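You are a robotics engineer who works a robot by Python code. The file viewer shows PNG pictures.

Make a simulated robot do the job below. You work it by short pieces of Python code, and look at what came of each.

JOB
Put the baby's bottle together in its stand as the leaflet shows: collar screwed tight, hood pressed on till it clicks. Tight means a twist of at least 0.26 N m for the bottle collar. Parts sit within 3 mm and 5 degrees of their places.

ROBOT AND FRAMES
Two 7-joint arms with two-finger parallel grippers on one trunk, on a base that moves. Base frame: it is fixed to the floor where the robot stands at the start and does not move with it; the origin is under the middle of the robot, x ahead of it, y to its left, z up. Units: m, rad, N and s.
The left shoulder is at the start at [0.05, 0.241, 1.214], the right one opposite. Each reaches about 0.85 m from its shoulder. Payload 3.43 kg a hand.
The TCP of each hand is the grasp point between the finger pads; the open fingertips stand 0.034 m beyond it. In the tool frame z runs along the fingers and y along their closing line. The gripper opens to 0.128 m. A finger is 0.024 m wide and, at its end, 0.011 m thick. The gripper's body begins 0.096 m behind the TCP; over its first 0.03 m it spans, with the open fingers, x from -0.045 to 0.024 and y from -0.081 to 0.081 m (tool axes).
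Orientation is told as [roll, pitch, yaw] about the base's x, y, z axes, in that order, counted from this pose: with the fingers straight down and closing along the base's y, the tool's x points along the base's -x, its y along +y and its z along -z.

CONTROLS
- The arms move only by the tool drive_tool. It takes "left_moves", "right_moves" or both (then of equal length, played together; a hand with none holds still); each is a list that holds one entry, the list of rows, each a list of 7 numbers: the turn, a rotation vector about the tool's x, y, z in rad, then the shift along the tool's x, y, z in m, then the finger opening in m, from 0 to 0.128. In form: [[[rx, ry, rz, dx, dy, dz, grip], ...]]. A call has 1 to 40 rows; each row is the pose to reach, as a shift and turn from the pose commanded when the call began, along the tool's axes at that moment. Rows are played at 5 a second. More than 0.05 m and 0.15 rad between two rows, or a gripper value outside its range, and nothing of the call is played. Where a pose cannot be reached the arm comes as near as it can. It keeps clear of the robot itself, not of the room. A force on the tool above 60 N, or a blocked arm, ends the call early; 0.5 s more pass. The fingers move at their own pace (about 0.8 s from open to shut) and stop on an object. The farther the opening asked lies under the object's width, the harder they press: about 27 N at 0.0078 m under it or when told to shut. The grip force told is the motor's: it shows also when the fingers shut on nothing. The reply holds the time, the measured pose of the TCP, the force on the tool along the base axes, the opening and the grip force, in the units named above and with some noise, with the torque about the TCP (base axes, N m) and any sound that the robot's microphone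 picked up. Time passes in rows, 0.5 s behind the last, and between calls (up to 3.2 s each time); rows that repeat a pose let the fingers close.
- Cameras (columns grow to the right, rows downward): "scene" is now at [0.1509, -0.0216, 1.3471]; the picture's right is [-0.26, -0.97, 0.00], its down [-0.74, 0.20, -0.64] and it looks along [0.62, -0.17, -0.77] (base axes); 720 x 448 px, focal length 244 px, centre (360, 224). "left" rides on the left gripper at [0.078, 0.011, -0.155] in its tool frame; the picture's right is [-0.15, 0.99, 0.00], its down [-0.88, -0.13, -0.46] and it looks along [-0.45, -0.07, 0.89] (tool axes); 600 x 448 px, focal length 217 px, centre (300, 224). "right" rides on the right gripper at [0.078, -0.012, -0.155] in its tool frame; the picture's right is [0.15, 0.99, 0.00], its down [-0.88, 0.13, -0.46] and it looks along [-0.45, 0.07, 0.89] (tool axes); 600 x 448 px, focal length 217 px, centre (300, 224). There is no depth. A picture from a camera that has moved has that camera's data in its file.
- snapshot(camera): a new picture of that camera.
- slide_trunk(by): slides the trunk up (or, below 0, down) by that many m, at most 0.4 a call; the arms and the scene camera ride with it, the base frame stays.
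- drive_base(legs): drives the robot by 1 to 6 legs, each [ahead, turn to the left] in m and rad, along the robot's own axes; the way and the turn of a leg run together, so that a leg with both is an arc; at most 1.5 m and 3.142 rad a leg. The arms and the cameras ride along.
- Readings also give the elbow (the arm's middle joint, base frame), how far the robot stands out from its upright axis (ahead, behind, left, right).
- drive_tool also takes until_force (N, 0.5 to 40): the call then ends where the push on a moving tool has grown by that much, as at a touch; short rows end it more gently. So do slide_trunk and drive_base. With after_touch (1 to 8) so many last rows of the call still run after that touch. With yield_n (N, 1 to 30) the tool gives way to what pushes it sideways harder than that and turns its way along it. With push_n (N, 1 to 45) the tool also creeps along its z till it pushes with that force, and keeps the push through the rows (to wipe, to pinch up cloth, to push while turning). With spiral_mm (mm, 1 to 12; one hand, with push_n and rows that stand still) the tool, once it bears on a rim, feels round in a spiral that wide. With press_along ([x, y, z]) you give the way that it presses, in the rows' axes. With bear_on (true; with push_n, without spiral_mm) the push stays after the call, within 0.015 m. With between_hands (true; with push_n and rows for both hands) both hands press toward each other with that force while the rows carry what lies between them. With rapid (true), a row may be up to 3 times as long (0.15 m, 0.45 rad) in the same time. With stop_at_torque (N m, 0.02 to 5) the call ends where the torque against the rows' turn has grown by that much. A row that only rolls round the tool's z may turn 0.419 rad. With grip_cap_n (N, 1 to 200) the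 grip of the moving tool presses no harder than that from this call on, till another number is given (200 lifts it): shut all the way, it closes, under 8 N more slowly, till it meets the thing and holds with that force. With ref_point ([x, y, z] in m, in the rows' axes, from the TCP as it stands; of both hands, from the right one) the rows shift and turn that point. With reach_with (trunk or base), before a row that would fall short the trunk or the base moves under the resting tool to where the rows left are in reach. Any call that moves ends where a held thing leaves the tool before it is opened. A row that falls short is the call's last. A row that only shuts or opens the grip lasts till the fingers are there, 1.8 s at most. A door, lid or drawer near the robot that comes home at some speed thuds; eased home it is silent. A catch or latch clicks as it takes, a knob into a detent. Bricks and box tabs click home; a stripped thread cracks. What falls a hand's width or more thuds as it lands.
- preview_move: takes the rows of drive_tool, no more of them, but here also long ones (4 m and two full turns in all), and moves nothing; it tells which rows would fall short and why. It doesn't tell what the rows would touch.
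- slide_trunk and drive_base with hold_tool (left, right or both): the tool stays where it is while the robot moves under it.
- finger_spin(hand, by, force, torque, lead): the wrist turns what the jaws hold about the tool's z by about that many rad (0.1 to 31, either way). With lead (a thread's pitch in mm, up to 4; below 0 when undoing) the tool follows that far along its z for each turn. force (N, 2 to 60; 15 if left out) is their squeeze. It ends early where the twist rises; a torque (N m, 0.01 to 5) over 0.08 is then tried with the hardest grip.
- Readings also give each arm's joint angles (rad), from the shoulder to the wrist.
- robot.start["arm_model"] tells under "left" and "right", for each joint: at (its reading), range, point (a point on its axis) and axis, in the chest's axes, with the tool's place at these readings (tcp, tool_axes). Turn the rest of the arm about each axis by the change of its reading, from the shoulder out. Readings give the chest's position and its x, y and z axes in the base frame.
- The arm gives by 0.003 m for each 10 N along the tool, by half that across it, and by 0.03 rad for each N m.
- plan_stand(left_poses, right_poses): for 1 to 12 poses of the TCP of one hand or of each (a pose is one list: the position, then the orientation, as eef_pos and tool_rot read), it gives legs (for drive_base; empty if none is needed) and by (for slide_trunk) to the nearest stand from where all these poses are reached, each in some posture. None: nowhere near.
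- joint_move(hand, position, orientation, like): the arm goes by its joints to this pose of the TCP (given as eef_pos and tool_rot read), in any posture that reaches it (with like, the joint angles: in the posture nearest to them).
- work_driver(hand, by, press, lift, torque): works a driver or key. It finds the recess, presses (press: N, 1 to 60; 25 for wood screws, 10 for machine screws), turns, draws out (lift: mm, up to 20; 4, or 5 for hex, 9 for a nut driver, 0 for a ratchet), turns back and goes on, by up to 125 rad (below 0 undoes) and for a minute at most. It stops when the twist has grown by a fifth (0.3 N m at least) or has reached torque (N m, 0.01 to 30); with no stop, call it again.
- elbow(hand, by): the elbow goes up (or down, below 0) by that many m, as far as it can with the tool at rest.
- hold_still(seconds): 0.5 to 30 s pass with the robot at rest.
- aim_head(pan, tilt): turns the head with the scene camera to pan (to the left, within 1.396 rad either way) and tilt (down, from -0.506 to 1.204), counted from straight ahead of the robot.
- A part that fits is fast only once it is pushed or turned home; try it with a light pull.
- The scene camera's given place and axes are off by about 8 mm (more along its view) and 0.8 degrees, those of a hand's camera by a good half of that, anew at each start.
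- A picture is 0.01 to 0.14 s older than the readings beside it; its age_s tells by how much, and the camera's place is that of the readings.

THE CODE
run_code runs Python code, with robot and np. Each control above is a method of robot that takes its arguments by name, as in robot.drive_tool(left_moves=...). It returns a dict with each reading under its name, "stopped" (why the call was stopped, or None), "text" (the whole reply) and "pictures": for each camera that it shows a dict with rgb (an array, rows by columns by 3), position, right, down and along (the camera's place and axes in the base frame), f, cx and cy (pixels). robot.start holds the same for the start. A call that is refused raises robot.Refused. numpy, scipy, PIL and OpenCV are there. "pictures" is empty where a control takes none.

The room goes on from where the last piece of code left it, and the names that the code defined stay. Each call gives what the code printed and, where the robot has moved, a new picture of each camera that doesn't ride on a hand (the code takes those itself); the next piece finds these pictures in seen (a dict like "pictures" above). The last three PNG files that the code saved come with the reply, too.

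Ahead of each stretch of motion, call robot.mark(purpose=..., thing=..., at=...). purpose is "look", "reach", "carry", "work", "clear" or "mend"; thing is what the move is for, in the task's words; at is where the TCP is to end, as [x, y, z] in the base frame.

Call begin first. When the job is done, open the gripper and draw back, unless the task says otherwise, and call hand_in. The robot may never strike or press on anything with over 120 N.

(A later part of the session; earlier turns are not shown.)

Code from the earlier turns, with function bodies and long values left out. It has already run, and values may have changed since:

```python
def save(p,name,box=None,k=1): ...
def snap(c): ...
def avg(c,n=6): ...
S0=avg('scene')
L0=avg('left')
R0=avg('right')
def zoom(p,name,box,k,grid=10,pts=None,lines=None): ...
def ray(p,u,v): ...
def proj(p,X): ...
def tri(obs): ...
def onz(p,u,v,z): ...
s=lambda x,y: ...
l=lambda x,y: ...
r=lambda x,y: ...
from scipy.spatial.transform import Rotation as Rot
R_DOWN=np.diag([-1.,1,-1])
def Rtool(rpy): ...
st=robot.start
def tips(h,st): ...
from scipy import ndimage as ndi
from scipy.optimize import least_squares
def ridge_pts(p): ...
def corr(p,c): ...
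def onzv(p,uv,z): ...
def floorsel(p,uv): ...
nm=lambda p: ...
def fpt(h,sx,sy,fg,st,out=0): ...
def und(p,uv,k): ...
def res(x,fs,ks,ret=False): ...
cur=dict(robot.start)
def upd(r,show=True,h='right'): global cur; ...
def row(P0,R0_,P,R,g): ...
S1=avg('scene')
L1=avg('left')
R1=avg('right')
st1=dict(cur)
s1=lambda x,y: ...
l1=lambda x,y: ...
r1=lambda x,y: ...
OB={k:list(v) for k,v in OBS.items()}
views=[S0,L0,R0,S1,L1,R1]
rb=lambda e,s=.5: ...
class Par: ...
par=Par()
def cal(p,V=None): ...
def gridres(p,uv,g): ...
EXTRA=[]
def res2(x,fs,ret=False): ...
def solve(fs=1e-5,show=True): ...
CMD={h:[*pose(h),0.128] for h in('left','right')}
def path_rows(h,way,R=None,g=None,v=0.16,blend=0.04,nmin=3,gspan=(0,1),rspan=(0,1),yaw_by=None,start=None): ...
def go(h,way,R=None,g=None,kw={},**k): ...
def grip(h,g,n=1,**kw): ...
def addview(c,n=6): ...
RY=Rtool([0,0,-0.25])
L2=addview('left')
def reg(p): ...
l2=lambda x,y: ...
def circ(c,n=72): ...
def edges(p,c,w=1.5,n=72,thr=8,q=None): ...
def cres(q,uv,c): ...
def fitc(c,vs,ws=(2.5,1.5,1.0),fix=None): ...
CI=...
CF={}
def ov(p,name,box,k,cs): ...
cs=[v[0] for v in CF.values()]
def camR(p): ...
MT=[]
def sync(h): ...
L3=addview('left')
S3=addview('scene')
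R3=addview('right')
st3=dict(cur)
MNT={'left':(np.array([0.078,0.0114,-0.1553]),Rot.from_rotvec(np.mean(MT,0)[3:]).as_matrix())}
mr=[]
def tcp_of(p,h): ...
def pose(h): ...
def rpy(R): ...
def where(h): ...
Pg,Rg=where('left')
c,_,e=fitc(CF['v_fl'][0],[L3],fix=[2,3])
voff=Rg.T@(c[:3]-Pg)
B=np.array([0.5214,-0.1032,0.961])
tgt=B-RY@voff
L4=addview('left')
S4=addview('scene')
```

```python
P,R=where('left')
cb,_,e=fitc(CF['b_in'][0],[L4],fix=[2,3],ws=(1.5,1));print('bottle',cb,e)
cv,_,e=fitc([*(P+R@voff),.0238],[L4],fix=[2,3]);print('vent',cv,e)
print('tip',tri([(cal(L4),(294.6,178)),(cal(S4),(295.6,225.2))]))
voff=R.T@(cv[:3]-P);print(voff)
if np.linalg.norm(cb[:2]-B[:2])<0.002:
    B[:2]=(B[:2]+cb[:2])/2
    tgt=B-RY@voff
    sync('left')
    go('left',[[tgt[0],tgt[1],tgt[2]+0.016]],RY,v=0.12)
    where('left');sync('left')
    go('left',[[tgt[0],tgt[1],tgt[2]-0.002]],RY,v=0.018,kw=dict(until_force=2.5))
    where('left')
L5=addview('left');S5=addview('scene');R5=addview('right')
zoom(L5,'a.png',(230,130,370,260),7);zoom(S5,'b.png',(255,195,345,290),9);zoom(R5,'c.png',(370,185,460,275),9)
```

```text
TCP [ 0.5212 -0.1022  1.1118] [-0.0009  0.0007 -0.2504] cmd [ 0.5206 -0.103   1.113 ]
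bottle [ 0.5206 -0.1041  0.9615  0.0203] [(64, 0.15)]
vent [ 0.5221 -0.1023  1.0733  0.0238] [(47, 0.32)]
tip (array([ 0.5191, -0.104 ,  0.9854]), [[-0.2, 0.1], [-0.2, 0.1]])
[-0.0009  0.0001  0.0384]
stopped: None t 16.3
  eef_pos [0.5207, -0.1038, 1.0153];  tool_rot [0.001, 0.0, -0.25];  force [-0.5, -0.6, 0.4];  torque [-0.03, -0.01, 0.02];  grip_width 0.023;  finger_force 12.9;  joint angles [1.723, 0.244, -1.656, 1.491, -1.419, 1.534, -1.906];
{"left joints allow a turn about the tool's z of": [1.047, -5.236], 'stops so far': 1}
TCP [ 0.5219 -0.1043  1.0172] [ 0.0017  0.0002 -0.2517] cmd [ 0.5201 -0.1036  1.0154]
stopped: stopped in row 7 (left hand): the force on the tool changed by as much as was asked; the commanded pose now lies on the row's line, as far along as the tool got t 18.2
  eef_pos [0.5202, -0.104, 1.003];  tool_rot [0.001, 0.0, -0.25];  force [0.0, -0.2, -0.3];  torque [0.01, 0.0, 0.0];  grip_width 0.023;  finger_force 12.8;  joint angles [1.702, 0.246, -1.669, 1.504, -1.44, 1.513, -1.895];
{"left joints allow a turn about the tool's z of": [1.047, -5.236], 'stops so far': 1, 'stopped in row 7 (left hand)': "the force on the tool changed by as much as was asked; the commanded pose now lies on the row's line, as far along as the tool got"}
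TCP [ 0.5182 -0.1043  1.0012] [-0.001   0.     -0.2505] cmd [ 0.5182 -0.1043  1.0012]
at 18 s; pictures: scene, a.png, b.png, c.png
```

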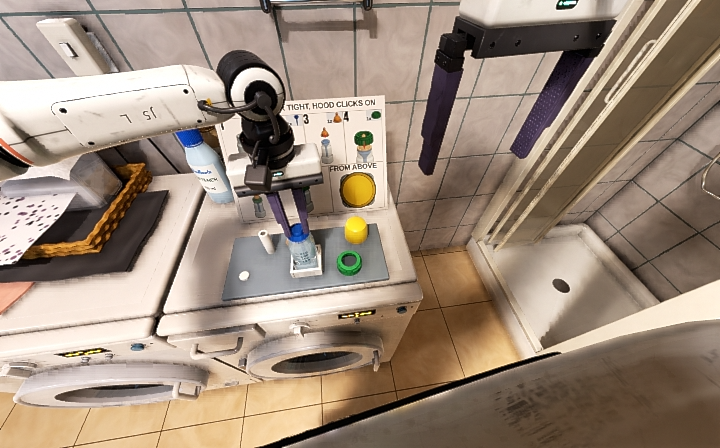

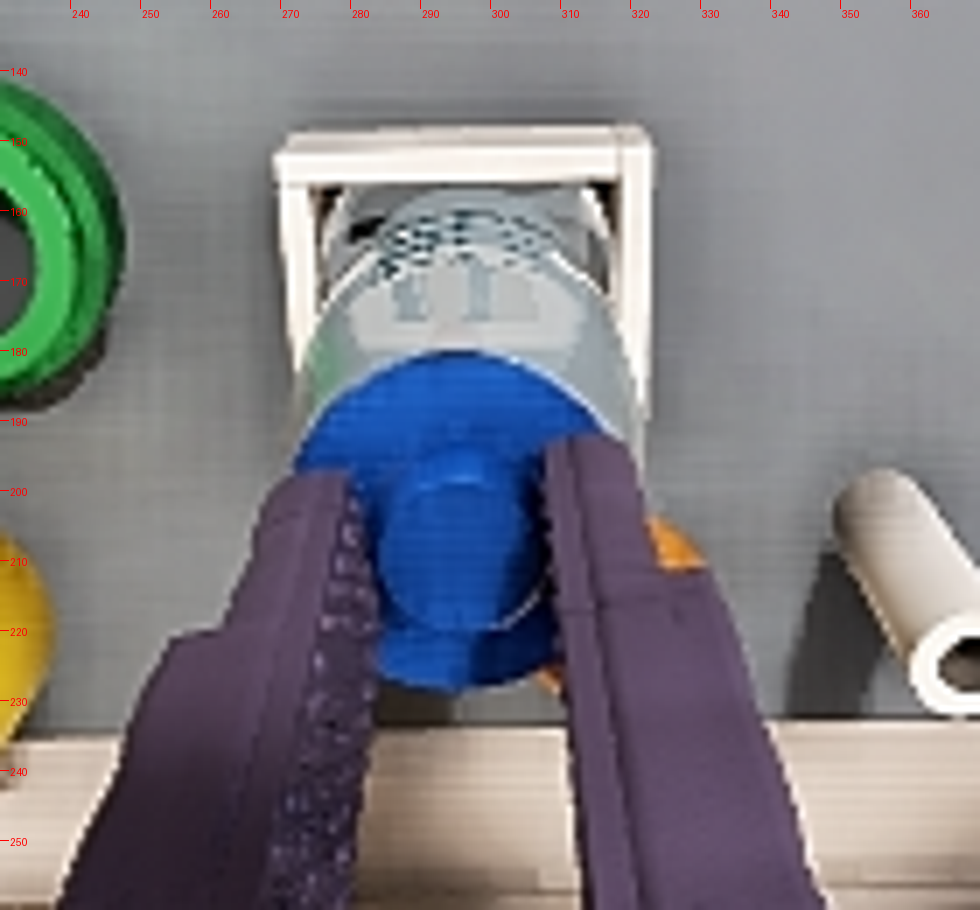

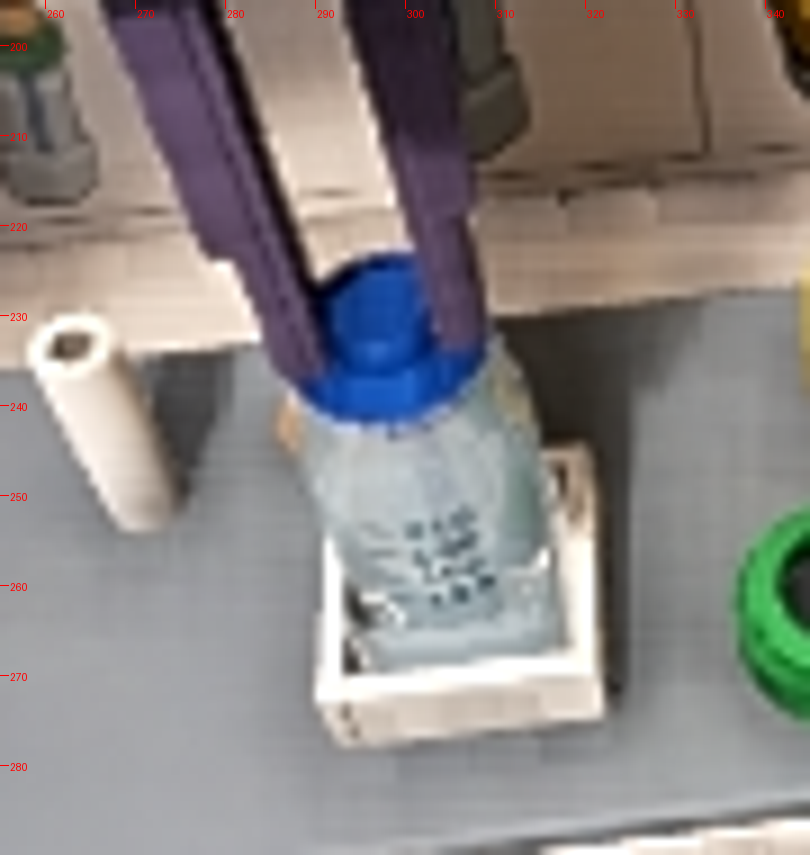

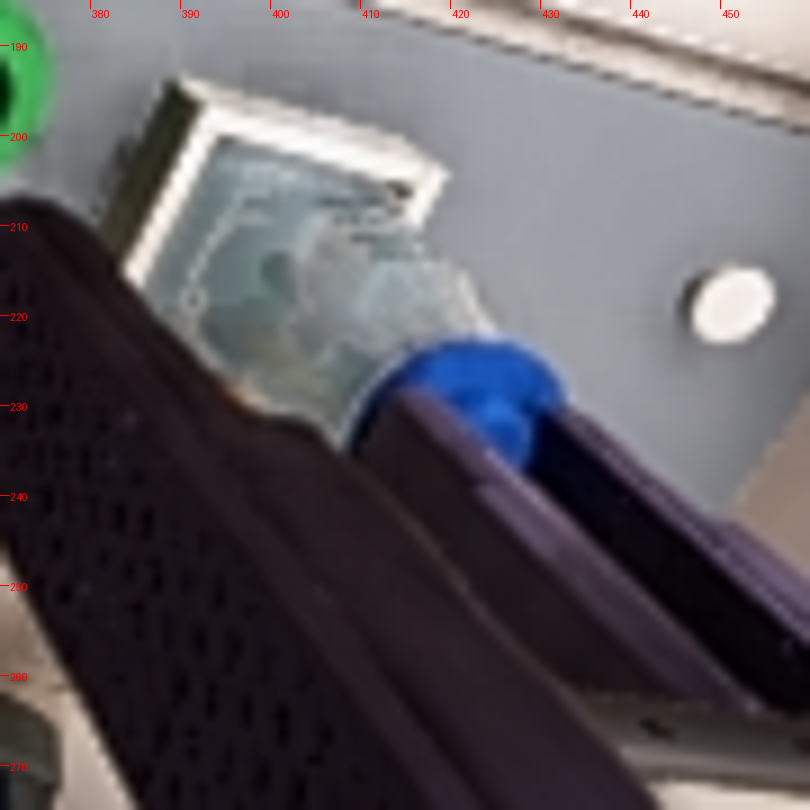

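```python
CMD['left']=[np.array([0.5190,-0.1040,1.002]),RY,0.023]
robot.mark(purpose='clear',thing='vent insert of the bottle',at=[0.519,-0.104,1.002])
grip('left',0.035)
T=np.array([0.5978,-0.1012])
robot.mark(purpose='reach',thing='teat',at=[*T,0.90])
go('left',[[0.519,-0.104,1.037],[*T,1.037],[*T,0.93]],RY,0.035,v=0.15,blend=[0.025,0.03])
where('left')
L6=addview('left');S6=addview('scene');R6=addview('right');st6=dict(cur)
save(L6,'a.png',None,2);zoom(L6,'b.png',(250,160,340,240),11);zoom(S6,'c.png',(255,195,345,290),9)
```

```text
stopped: None t 19.2
  eef_pos [0.5197, -0.1036, 1.0033];  tool_rot [0.001, 0.0, -0.25];  force [-0.5, 0.3, 0.2];  torque [0.03, 0.0, 0.02];  grip_width 0.0353;  finger_force 0.0;  joint angles [1.702, 0.246, -1.669, 1.508, -1.44, 1.515, -1.894];
{'left_mean force': [0.04, 0.11, -0.15], 'right_mean force': [-0.05, 0.04, 0.08], "left joints allow a turn about the tool's z of": [1.047, -5.236], 'stops so far': 1}
stopped: None t 21.7
  eef_pos [0.5975, -0.1004, 0.9316];  tool_rot [0.001, 0.002, -0.25];  force [-0.5, -0.3, -0.6];  torque [-0.02, 0.0, 0.03];  grip_width 0.0353;  finger_force 0.1;  joint angles [1.56, 0.178, -1.716, 1.155, -1.52, 1.435, -2.169];
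{"left joints allow a turn about the tool's z of": [0.698, -5.236], 'stops so far': 1}
TCP [ 0.5972 -0.1011  0.9317] [ 0.0003  0.     -0.2515] cmd [ 0.5978 -0.1012  0.93  ]
at 22 s; pictures: scene, a.png, b.png, c.png
```

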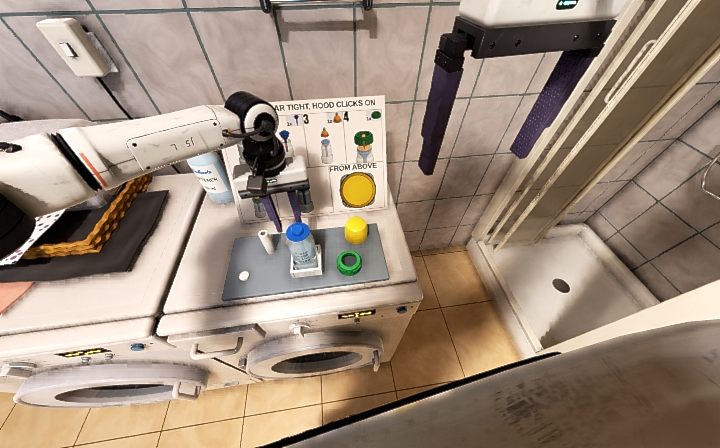

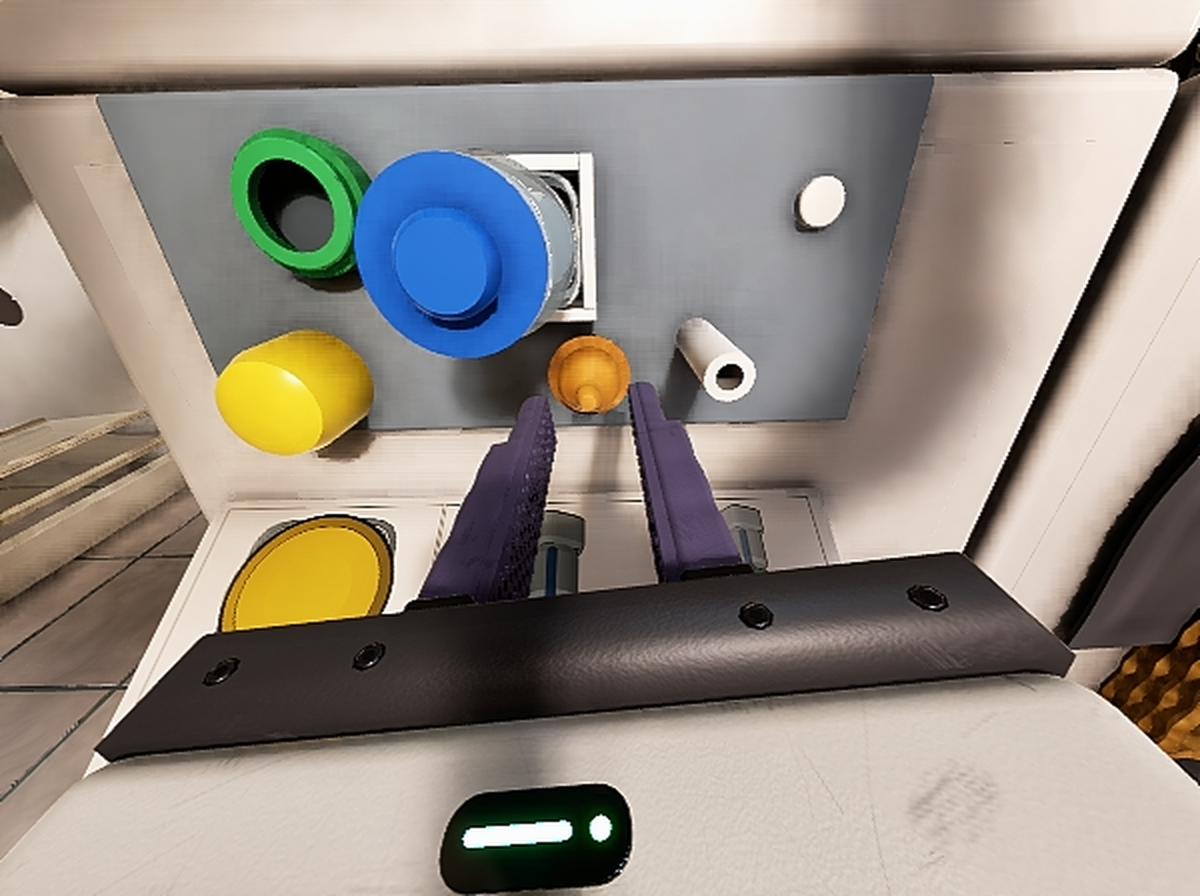

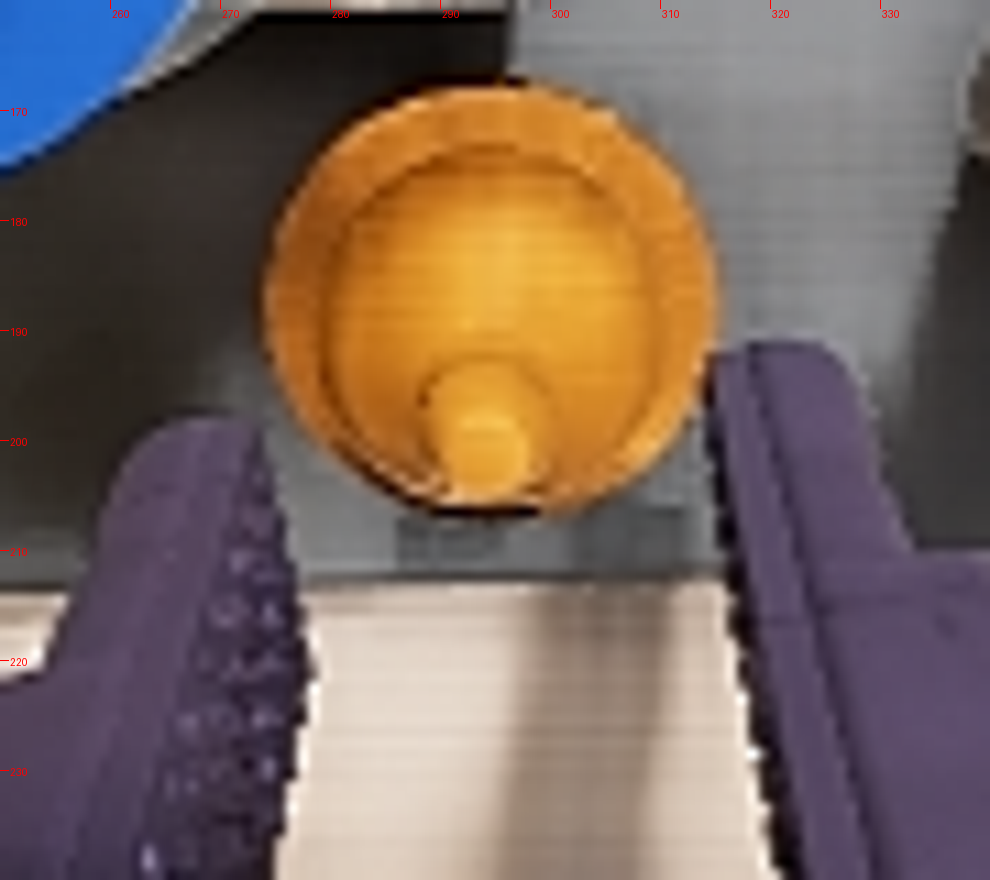

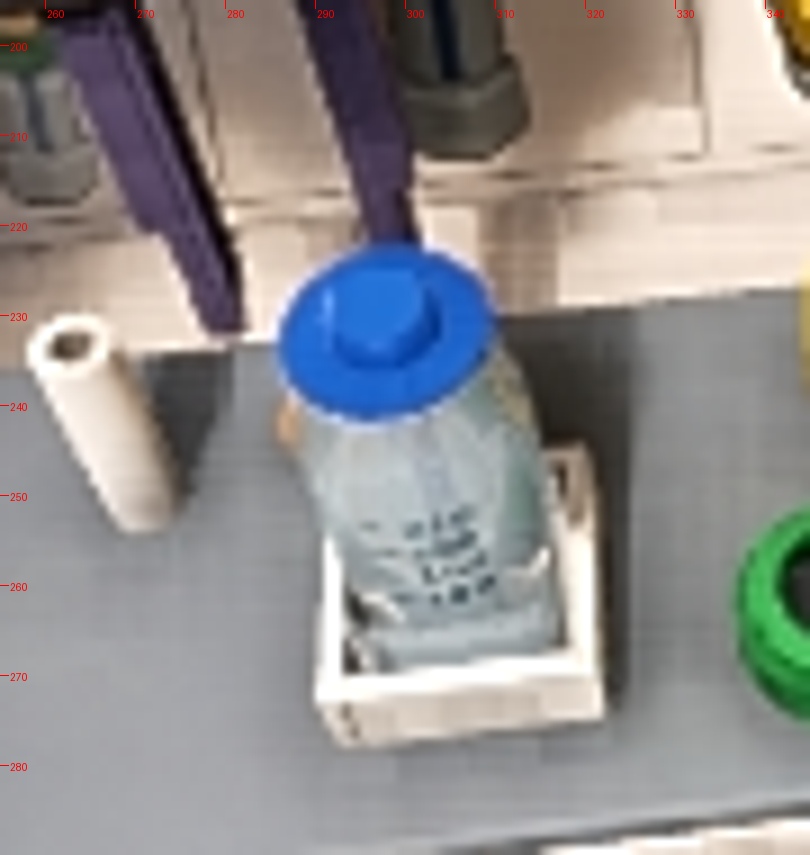

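```python
import time
for p in (L3,L4,L5,L6,S6,R6):reg(p)
OB['nr'].append((L6,(48.2,48.3)));OB['nl'].append((L6,(467.6,37)));OB['fl'].append((L6,(423.6,208.8)))
OB['teat']+=[(L6,(250+489/11,160+460/11)),(L3,(240+55/8,150+430/8))]
CV={'b_in':[S0,R0,S1,L1,R1,L2,L3,L4],'v_fl':[L0,S1,L1,L2],'c_hole':[S0,R0,L0,S1,L1,R1,L2,L3,L4,L5,L6,S6,R6],'h_top':[S0,R0,L0,S1,R1,L2,L3,L4,L5,L6,S6,R6],
't_fl':[L0,L1,L2,L3,L6],'d_top':[S0,L0,S1,L1,R1,L2,L3,L4,L5,L6,S6,R6],'hold':[L4,L5,L6,S6],'v2':[L6,S6,R6],'k2':[L6,S6,R6]}
C0={k:CF[k][0] for k in CF};C0['hold']=[.6005,-.0372,.913,.0102];C0['v2']=[.5205,-.104,.9635,.0238];C0['k2']=[.5205,-.104,.9735,.0107]
print(tri([(cal(L6),(364.7,188)),(cal(L4),(348.6,193.7)),(cal(S6),(262.8,233.3))]))
C0['hold'][:3]=tri([(cal(L6),(364.7,188)),(cal(L4),(348.6,193.7)),(cal(S6),(262.8,233.3))])[0]
ED={}
def single_edges(p,c):
    c1,E,_=fitc(c,[p],fix=[2,3],ws=(3,1.5));return edges(p,c1,1.0)
for k in CV:
    par.v['C'+k]=np.array(C0[k],float);ED[k]=[(p,single_edges(p,C0[k])) for p in CV[k]]
def circ_terms(V,Q): return np.concatenate([rb(cres(Q[p['id']],e,V['C'+k]),.4)*0.35 for k in ED for p,e in ED[k] if len(e)])
EXTRA[:]=[circ_terms]
src_old=res2
def res2(x,fs,ret=False):
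    o=src_old(x,fs,True);n=len(views)*6;v=o['prior'][-n:].reshape(-1,6);v[:,3:]*=0.6;o['prior'][-n:]=v.ravel()
    return o if ret else np.concatenate(list(o.values()))
t0=time.time();solve();print(time.time()-t0)
for p in views:
    if p['cam']=='L':print(p['id'],par.v['v%d'%p['id']])
q=cal(L6);tc=par.v['Ct_fl']
prof=[[tc[0],tc[1],z,r_] for z,r_ in ((.840,.018),(.868,.0065),(.880,.004))]
ov(L6,'a.png',(250,160,340,240),11,prof+[tc]);ov(L6,'b.png',(100,55,320,235),6,[par.v['C'+k] for k in CV if k not in('b_in','v_fl')]);ov(R0,'c.png',(320,230,355,265),20,prof+[tc])
```

```text
(array([ 0.5979, -0.0392,  0.9115]), [[0.9, -0.9], [-0.1, 0.4], [0.3, 0.0]])
cost 214.1005391378349 {'prior': 0.11, 'g0': 0.06, 'g1': 0.05, 'g2': 0.06, 'g3': 0.07, 'g4': 0.08, 'g5': 0.07, 'pts': 0.18, 'flat': 0.04, 'fing': 0.22, 'x0': 0.05}
cS [-0.0118  0.0045 -0.0008  0.0029 -0.0019 -0.0107  0.    ]
cL [-0.0057  0.0086 -0.0023  0.0034 -0.001   0.0051 -0.    ]
cR [ 0.0068 -0.0045 -0.0014  0.0043 -0.001   0.005   0.    ]
g [-0.3692  0.338   0.3393  0.0431  0.0049]
fg [0.0114 0.0012 0.0333 0.0098]
b0 [-0.0005  0.0005  0.0012]
nr [ 0.3937 -0.2567  0.833 ]
fr [ 0.5505 -0.3176  0.833 ]
nl [0.53   0.0957 0.833 ]
fl [0.6868 0.0362 0.833 ]
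disc [0.5595 0.0375 0.8417]
collar [ 0.4691 -0.1911  0.8596]
hood [ 0.5408 -0.2481  0.8819]
bottle [ 0.5217 -0.1032  0.9596]
vent [ 0.6017 -0.0381  0.9457]
stand_nr [ 0.4765 -0.124   0.8598]
stand_fr [ 0.5409 -0.149   0.8615]
stand_nl [ 0.5019 -0.0581  0.8624]
teat [ 0.5992 -0.1018  0.8778]
Cb_in [ 0.5217 -0.1035  0.9611  0.0204]
Cv_fl [ 0.6009 -0.0377  0.9388  0.0239]
Cc_hole [ 0.4694 -0.1909  0.8596  0.0183]
Ch_top [ 0.5414 -0.2486  0.8814  0.0251]
Ct_fl [ 0.5987 -0.1015  0.8387  0.0239]
Cd_top [0.56   0.0375 0.8411 0.0109]
Chold [ 0.6009 -0.0378  0.9078  0.0107]
Cv2 [ 0.5216 -0.1046  0.9626  0.024 ]
Ck2 [ 0.5206 -0.1037  0.9728  0.011 ]
14.294526815414429
1 [-0.0007 -0.0014  0.0003 -0.0006 -0.0004 -0.0005]
4 [ 0.0006  0.0001  0.0003 -0.0001  0.0007  0.0007]
6 [ 0.     -0.0002 -0.0005 -0.0004 -0.0004  0.0004]
7 [ 0.0003  0.0002 -0.0001 -0.0001 -0.0001  0.0001]
8 [-0.0002  0.0003  0.0002  0.0002  0.0003  0.    ]
9 [-0.0002  0.0005  0.0001  0.0004  0.0004 -0.0004]
10 [ 0.0001  0.0006 -0.0004  0.0007 -0.0005 -0.0002]
at 22 s; pictures: a.png, b.png, c.png
```

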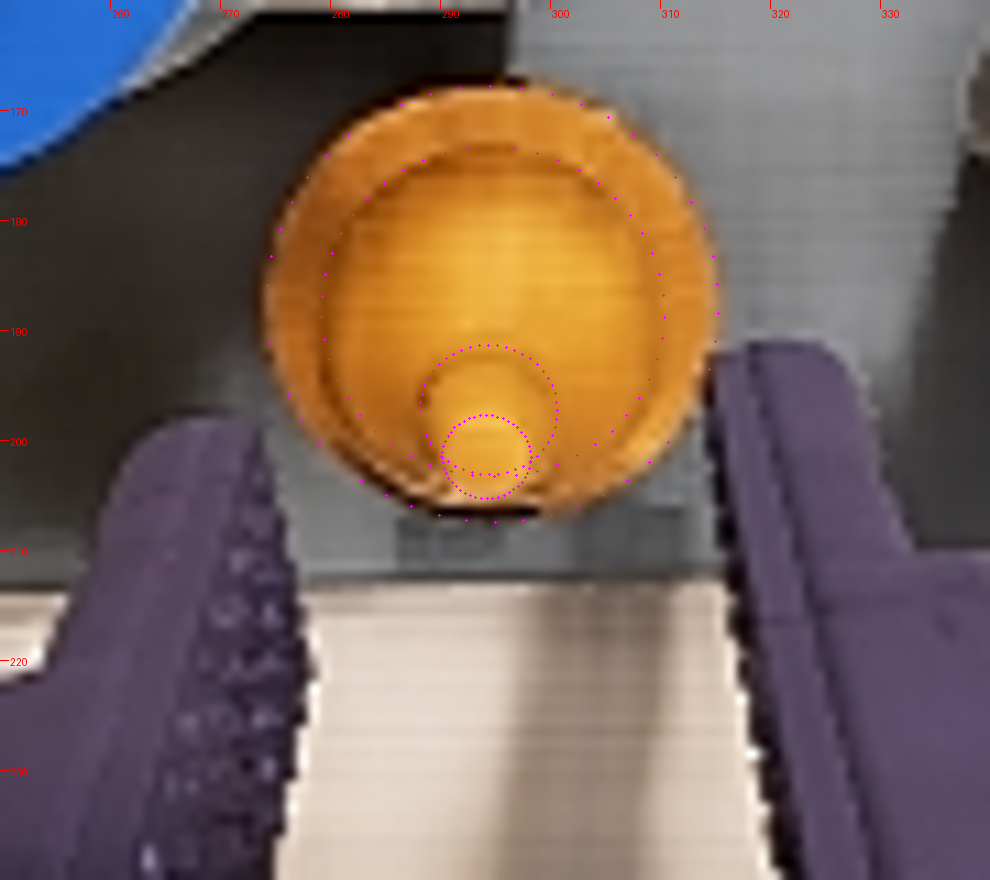

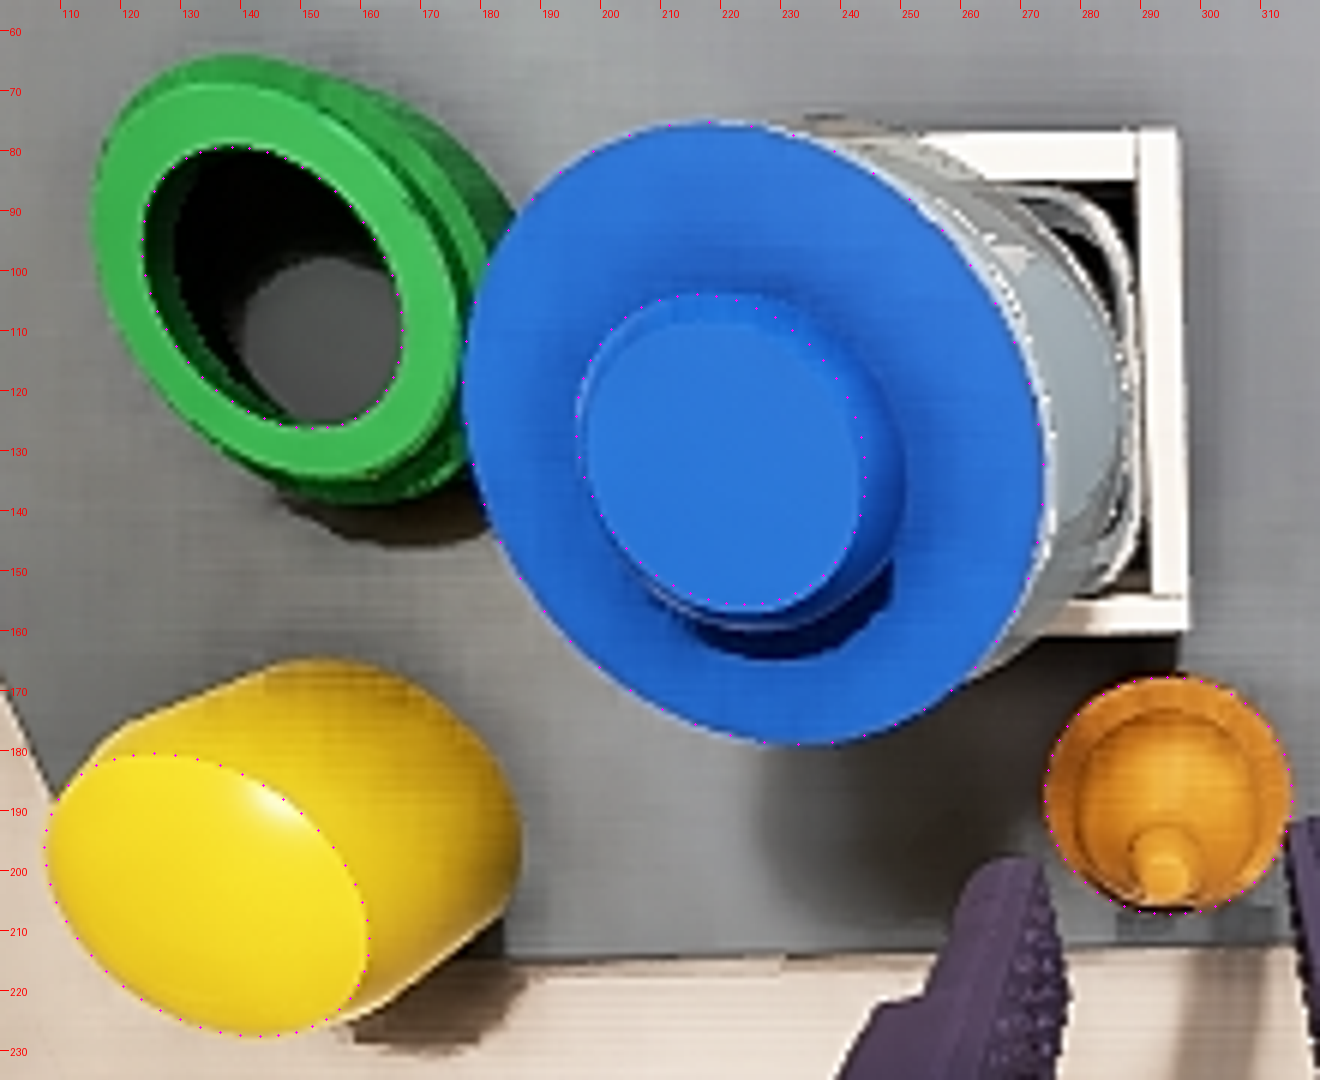

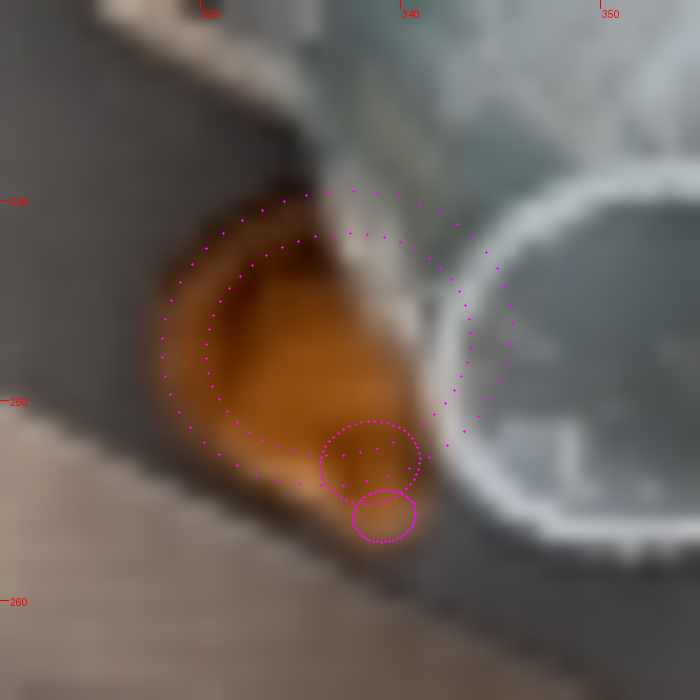

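```python
CMD['left']=[np.array([0.5972,-0.1007,0.9317]),RY,0.035]
go('left',[[0.5985,-0.1015,0.9018]],RY,0.026,v=0.06)
where('left')
grip('left',0.0,n=2,grip_cap_n=12)
Pg,Rg=where('left')
L7=addview('left')
ct,_,e=fitc(par.v['Ct_fl'],[L7],fix=[2,3]);print(ct,e);toff=Rg.T@(ct[:3]-Pg);print(toff)
ov(L7,'a.png',(250,160,340,240),11,[ct])
```

```text
stopped: None t 22.9
  eef_pos [0.5973, -0.1004, 0.9011];  tool_rot [0.001, 0.002, -0.25];  force [0.0, 0.5, -0.1];  torque [-0.02, 0.01, 0.0];  grip_width 0.0259;  finger_force 0.1;  joint angles [1.51, 0.166, -1.737, 1.129, -1.55, 1.386, -2.178];
{"left joints allow a turn about the tool's z of": [0.698, -5.236], 'stops so far': 1}
TCP [ 0.5968 -0.1006  0.9016] [ 0.0002  0.0004 -0.2504] cmd [ 0.5985 -0.1015  0.9018]
stopped: None t 24.4
  eef_pos [0.5971, -0.1007, 0.9012];  tool_rot [0.006, 0.001, -0.25];  force [0.2, 0.5, -0.4];  torque [0.03, -0.01, -0.03];  grip_width 0.0111;  finger_force 11.3;  joint angles [1.51, 0.162, -1.738, 1.127, -1.552, 1.388, -2.175];
{'left_mean force': [0.13, 0.07, 0.13], 'right_mean force': [-0.04, -0.09, -0.08], "left joints allow a turn about the tool's z of": [0.698, -5.236], 'stops so far': 1}
TCP [ 0.5967 -0.1009  0.9023] [ 0.0045 -0.0014 -0.2497] cmd [ 0.5985 -0.1015  0.9018]
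[ 0.5992 -0.1001  0.8387  0.0239] [(54, 0.13)]
[-0.0021  0.0011  0.0635]
at 24 s; pictures: scene, a.png
```

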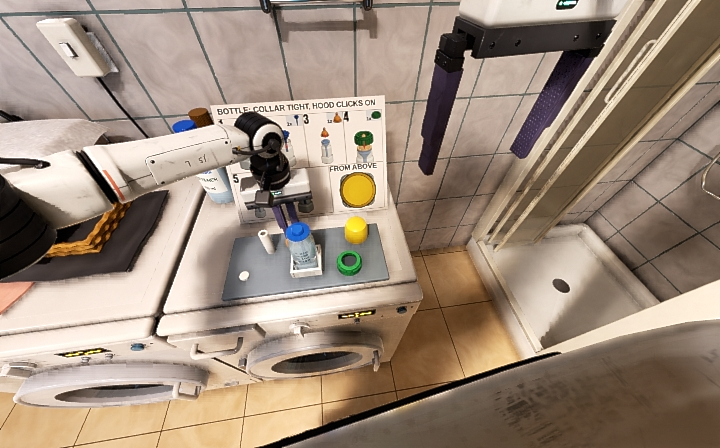

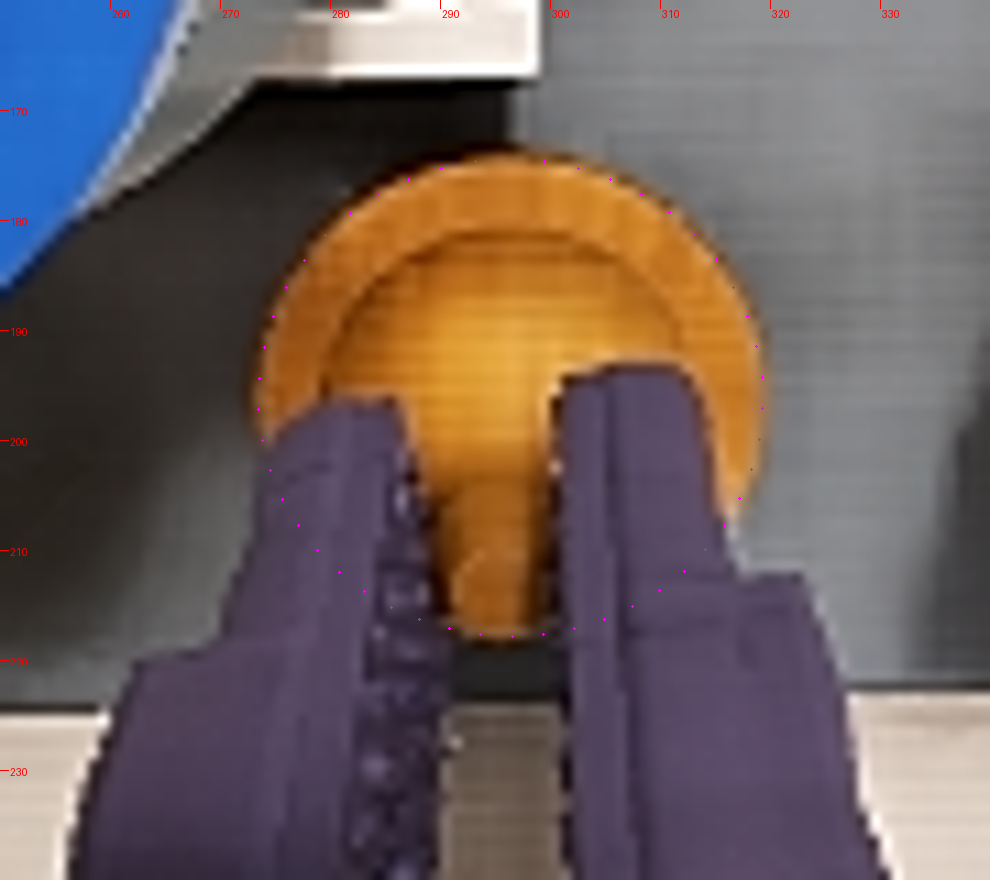

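```python
B=np.array([0.5215,-0.1043,0.9626])
CMD['left'][0]=np.array([0.5978,-0.1011,0.9017])
tgt=B-RY@toff
robot.mark(purpose='carry',thing='teat',at=[tgt[0],tgt[1],1.030])
go('left',[[0.5978,-0.1011,1.072],[tgt[0],tgt[1],1.072],[tgt[0],tgt[1],1.048]],RY,v=0.14,blend=[0.035,0.02])
P,R=where('left')
L8=addview('left');S8=addview('scene');R8=addview('right')
ct,_,e=fitc([*(P+R@toff),.0239],[L8],fix=[2,3]);print(ct,e,R.T@(ct[:3]-P))
ct2,_,e=fitc([*(P+R@toff),.0239],[L8,S8,R8],fix=[3]);print(ct2,e)
ov(L8,'a.png',(250,150,340,240),10,[ct,par.v['Cv2']]);ov(S8,'b.png',(255,185,345,275),10,[ct,par.v['Cv2']]);ov(R8,'c.png',(385,200,475,290),10,[ct,par.v['Cv2']])
```

```text
stopped: None t 27.5
  eef_pos [0.522, -0.1056, 1.0483];  tool_rot [0.006, 0.001, -0.25];  force [0.0, 0.4, -0.4];  torque [0.0, 0.01, 0.01];  grip_width 0.0111;  finger_force 10.6;  joint angles [1.772, 0.234, -1.62, 1.466, -1.379, 1.593, -1.915];
{"left joints allow a turn about the tool's z of": [1.047, -5.411], 'stops so far': 1}
TCP [ 0.5215 -0.1042  1.0484] [ 0.0065 -0.0026 -0.2508] cmd [ 0.5192 -0.1049  1.048 ]
[ 0.5235 -0.103   0.9849  0.0239] [(53, 0.13)] [-0.0015  0.0013  0.0635]
[ 0.5239 -0.1032  0.9827  0.0239] [(52, 0.18), (54, 0.39), (40, 0.12)]
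at 28 s; pictures: scene, a.png, b.png, c.png
```

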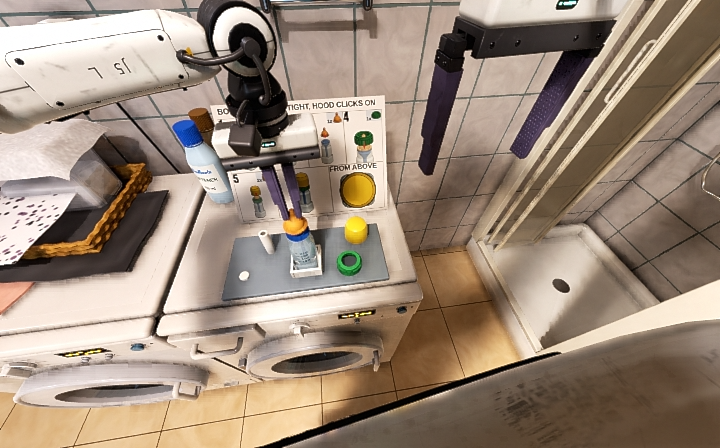

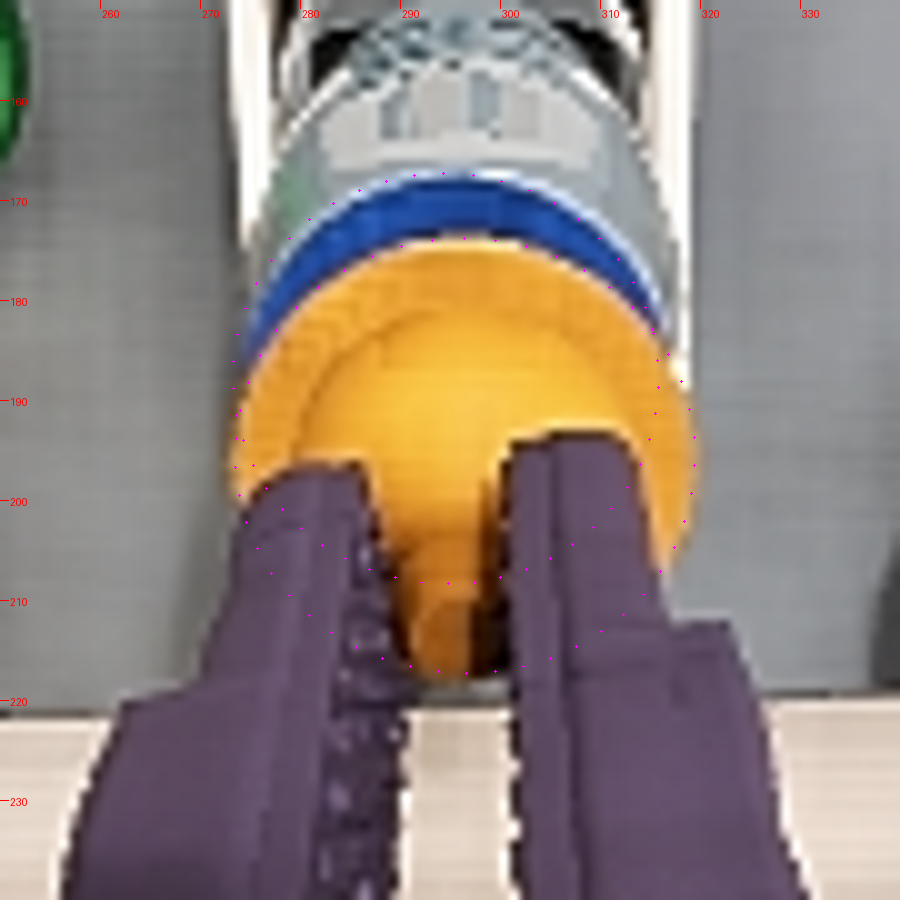

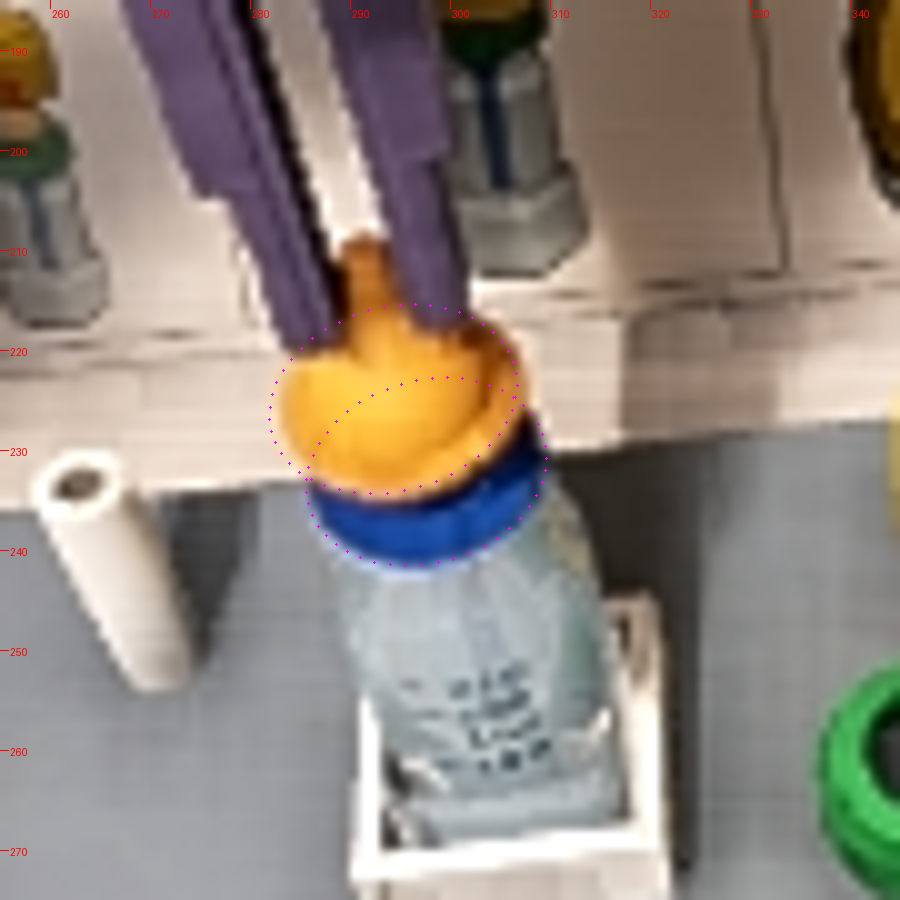

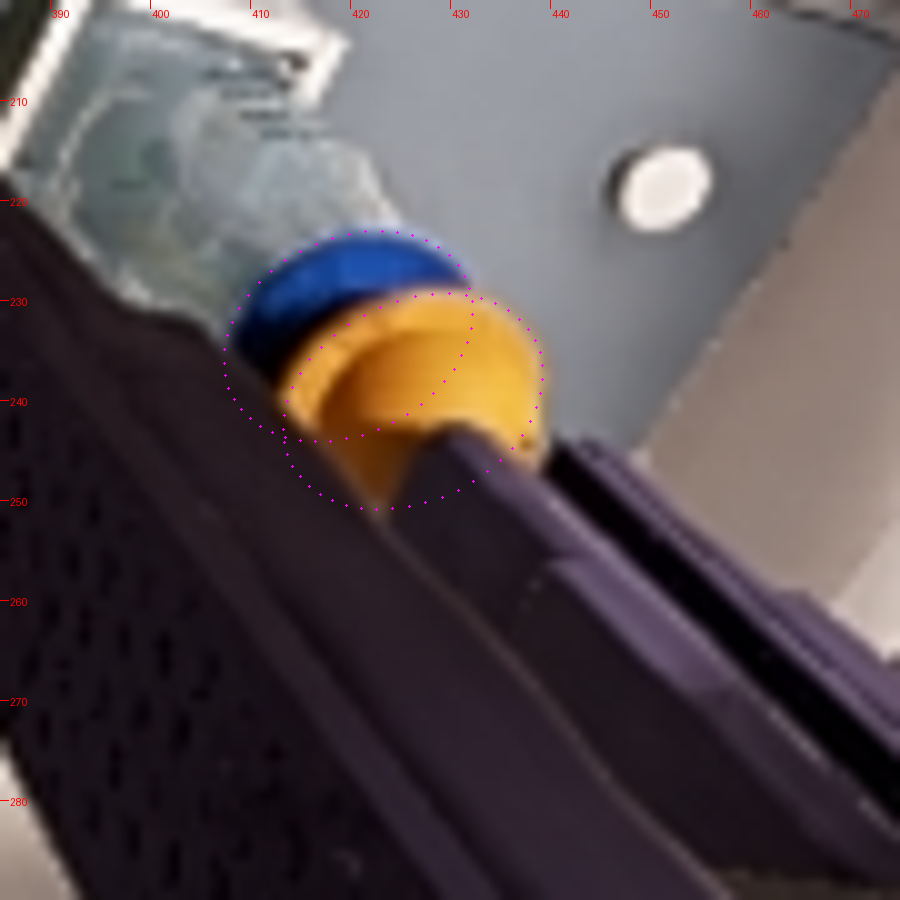

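```python
def localize(p,names,n_it=2):
    if 'id' not in p:reg(p)
    k='v%d'%p['id']
    for w in (2.0,1.0):
        E=[(par.v['C'+n],edges(p,par.v['C'+n],w)) for n in names]
        def f(d):
            V=dict(par.v);V[k]=d;q=cal(p,V)
            return np.concatenate([rb(cres(q,e,c),.4)*.35 for c,e in E if len(e)]+[d/([.0015]*3+[.0009]*3)*.4])
        par.v[k]=least_squares(f,par.v[k],x_scale=.001).x
    return par.v[k]
def tcp_vis(p,h): return tcp_of(corr(p,par.v['v%d'%p['id']]),h)
for p in (L8,S8,R8):print(localize(p,['c_hole','h_top','d_top']+(['hold'] if p is not R8 else [])))
P,R=tcp_vis(L8,'left');print(P,rpy(R))
ct,_,e=fitc([*(P+R@toff),.0239],[L8,S8,R8],fix=[3]);print(ct,e)
cv,_,e=fitc(par.v['Cv2'],[L8,S8,R8],fix=[2,3],ws=(1,));print(cv,e)
d=(cv[:2]+B[:2])/2-ct[:2];print(d)
if np.linalg.norm(d)<0.003:
    CMD['left'][0]=P
    go('left',[[P[0]+d[0],P[1]+d[1],1.041],[P[0]+d[0],P[1]+d[1],1.025]],RY,v=0.02,blend=0.003,kw=dict(until_force=2.5))
    where('left')
L9=addview('left');S9=addview('scene');R9=addview('right')
ov(L9,'a.png',(250,150,340,240),10,[par.v['Cv2']]);ov(S9,'b.png',(255,185,345,275),10,[par.v['Cv2']]);ov(R9,'c.png',(385,200,475,290),10,[par.v['Cv2']])
```

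```text
[ 0.0005 -0.0006 -0.0005 -0.001  -0.0004  0.0001]
[-0.0002 -0.0005 -0.0001 -0.0003  0.0001 -0.0001]
[ 0.0006 -0.0004 -0.0003 -0.     -0.0004  0.0001]
[ 0.5207 -0.1051  1.0481] [ 0.0058 -0.0019 -0.2507]
[ 0.5228 -0.1039  0.9837  0.0239] [(53, 0.14), (62, 0.22), (41, 0.21)]
[ 0.5217 -0.1045  0.9626  0.024 ] [(45, 0.18), (47, 0.21), (38, 0.31)]
[-0.0012 -0.0005]
stopped: stopped in row 9 (left hand): the force on the tool changed by as much as was asked; the commanded pose now lies on the row's line, as far along as the tool got t 29.8
  eef_pos [0.5199, -0.1059, 1.029];  tool_rot [0.006, 0.001, -0.25];  force [-0.2, -0.6, 0.2];  torque [-0.01, -0.03, 0.01];  grip_width 0.0111;  finger_force 11.1;  joint angles [1.74, 0.236, -1.637, 1.484, -1.407, 1.564, -1.902];
{"left joints allow a turn about the tool's z of": [1.047, -5.411], 'stops so far': 1, 'stopped in row 9 (left hand)': "the force on the tool changed by as much as was asked; the commanded pose now lies on the row's line, as far along as the tool got"}
TCP [ 0.5187 -0.1064  1.0292] [ 0.0035 -0.0014 -0.2503] cmd [ 0.5187 -0.1064  1.0292]
at 30 s; pictures: scene, a.png, b.png, c.png
```

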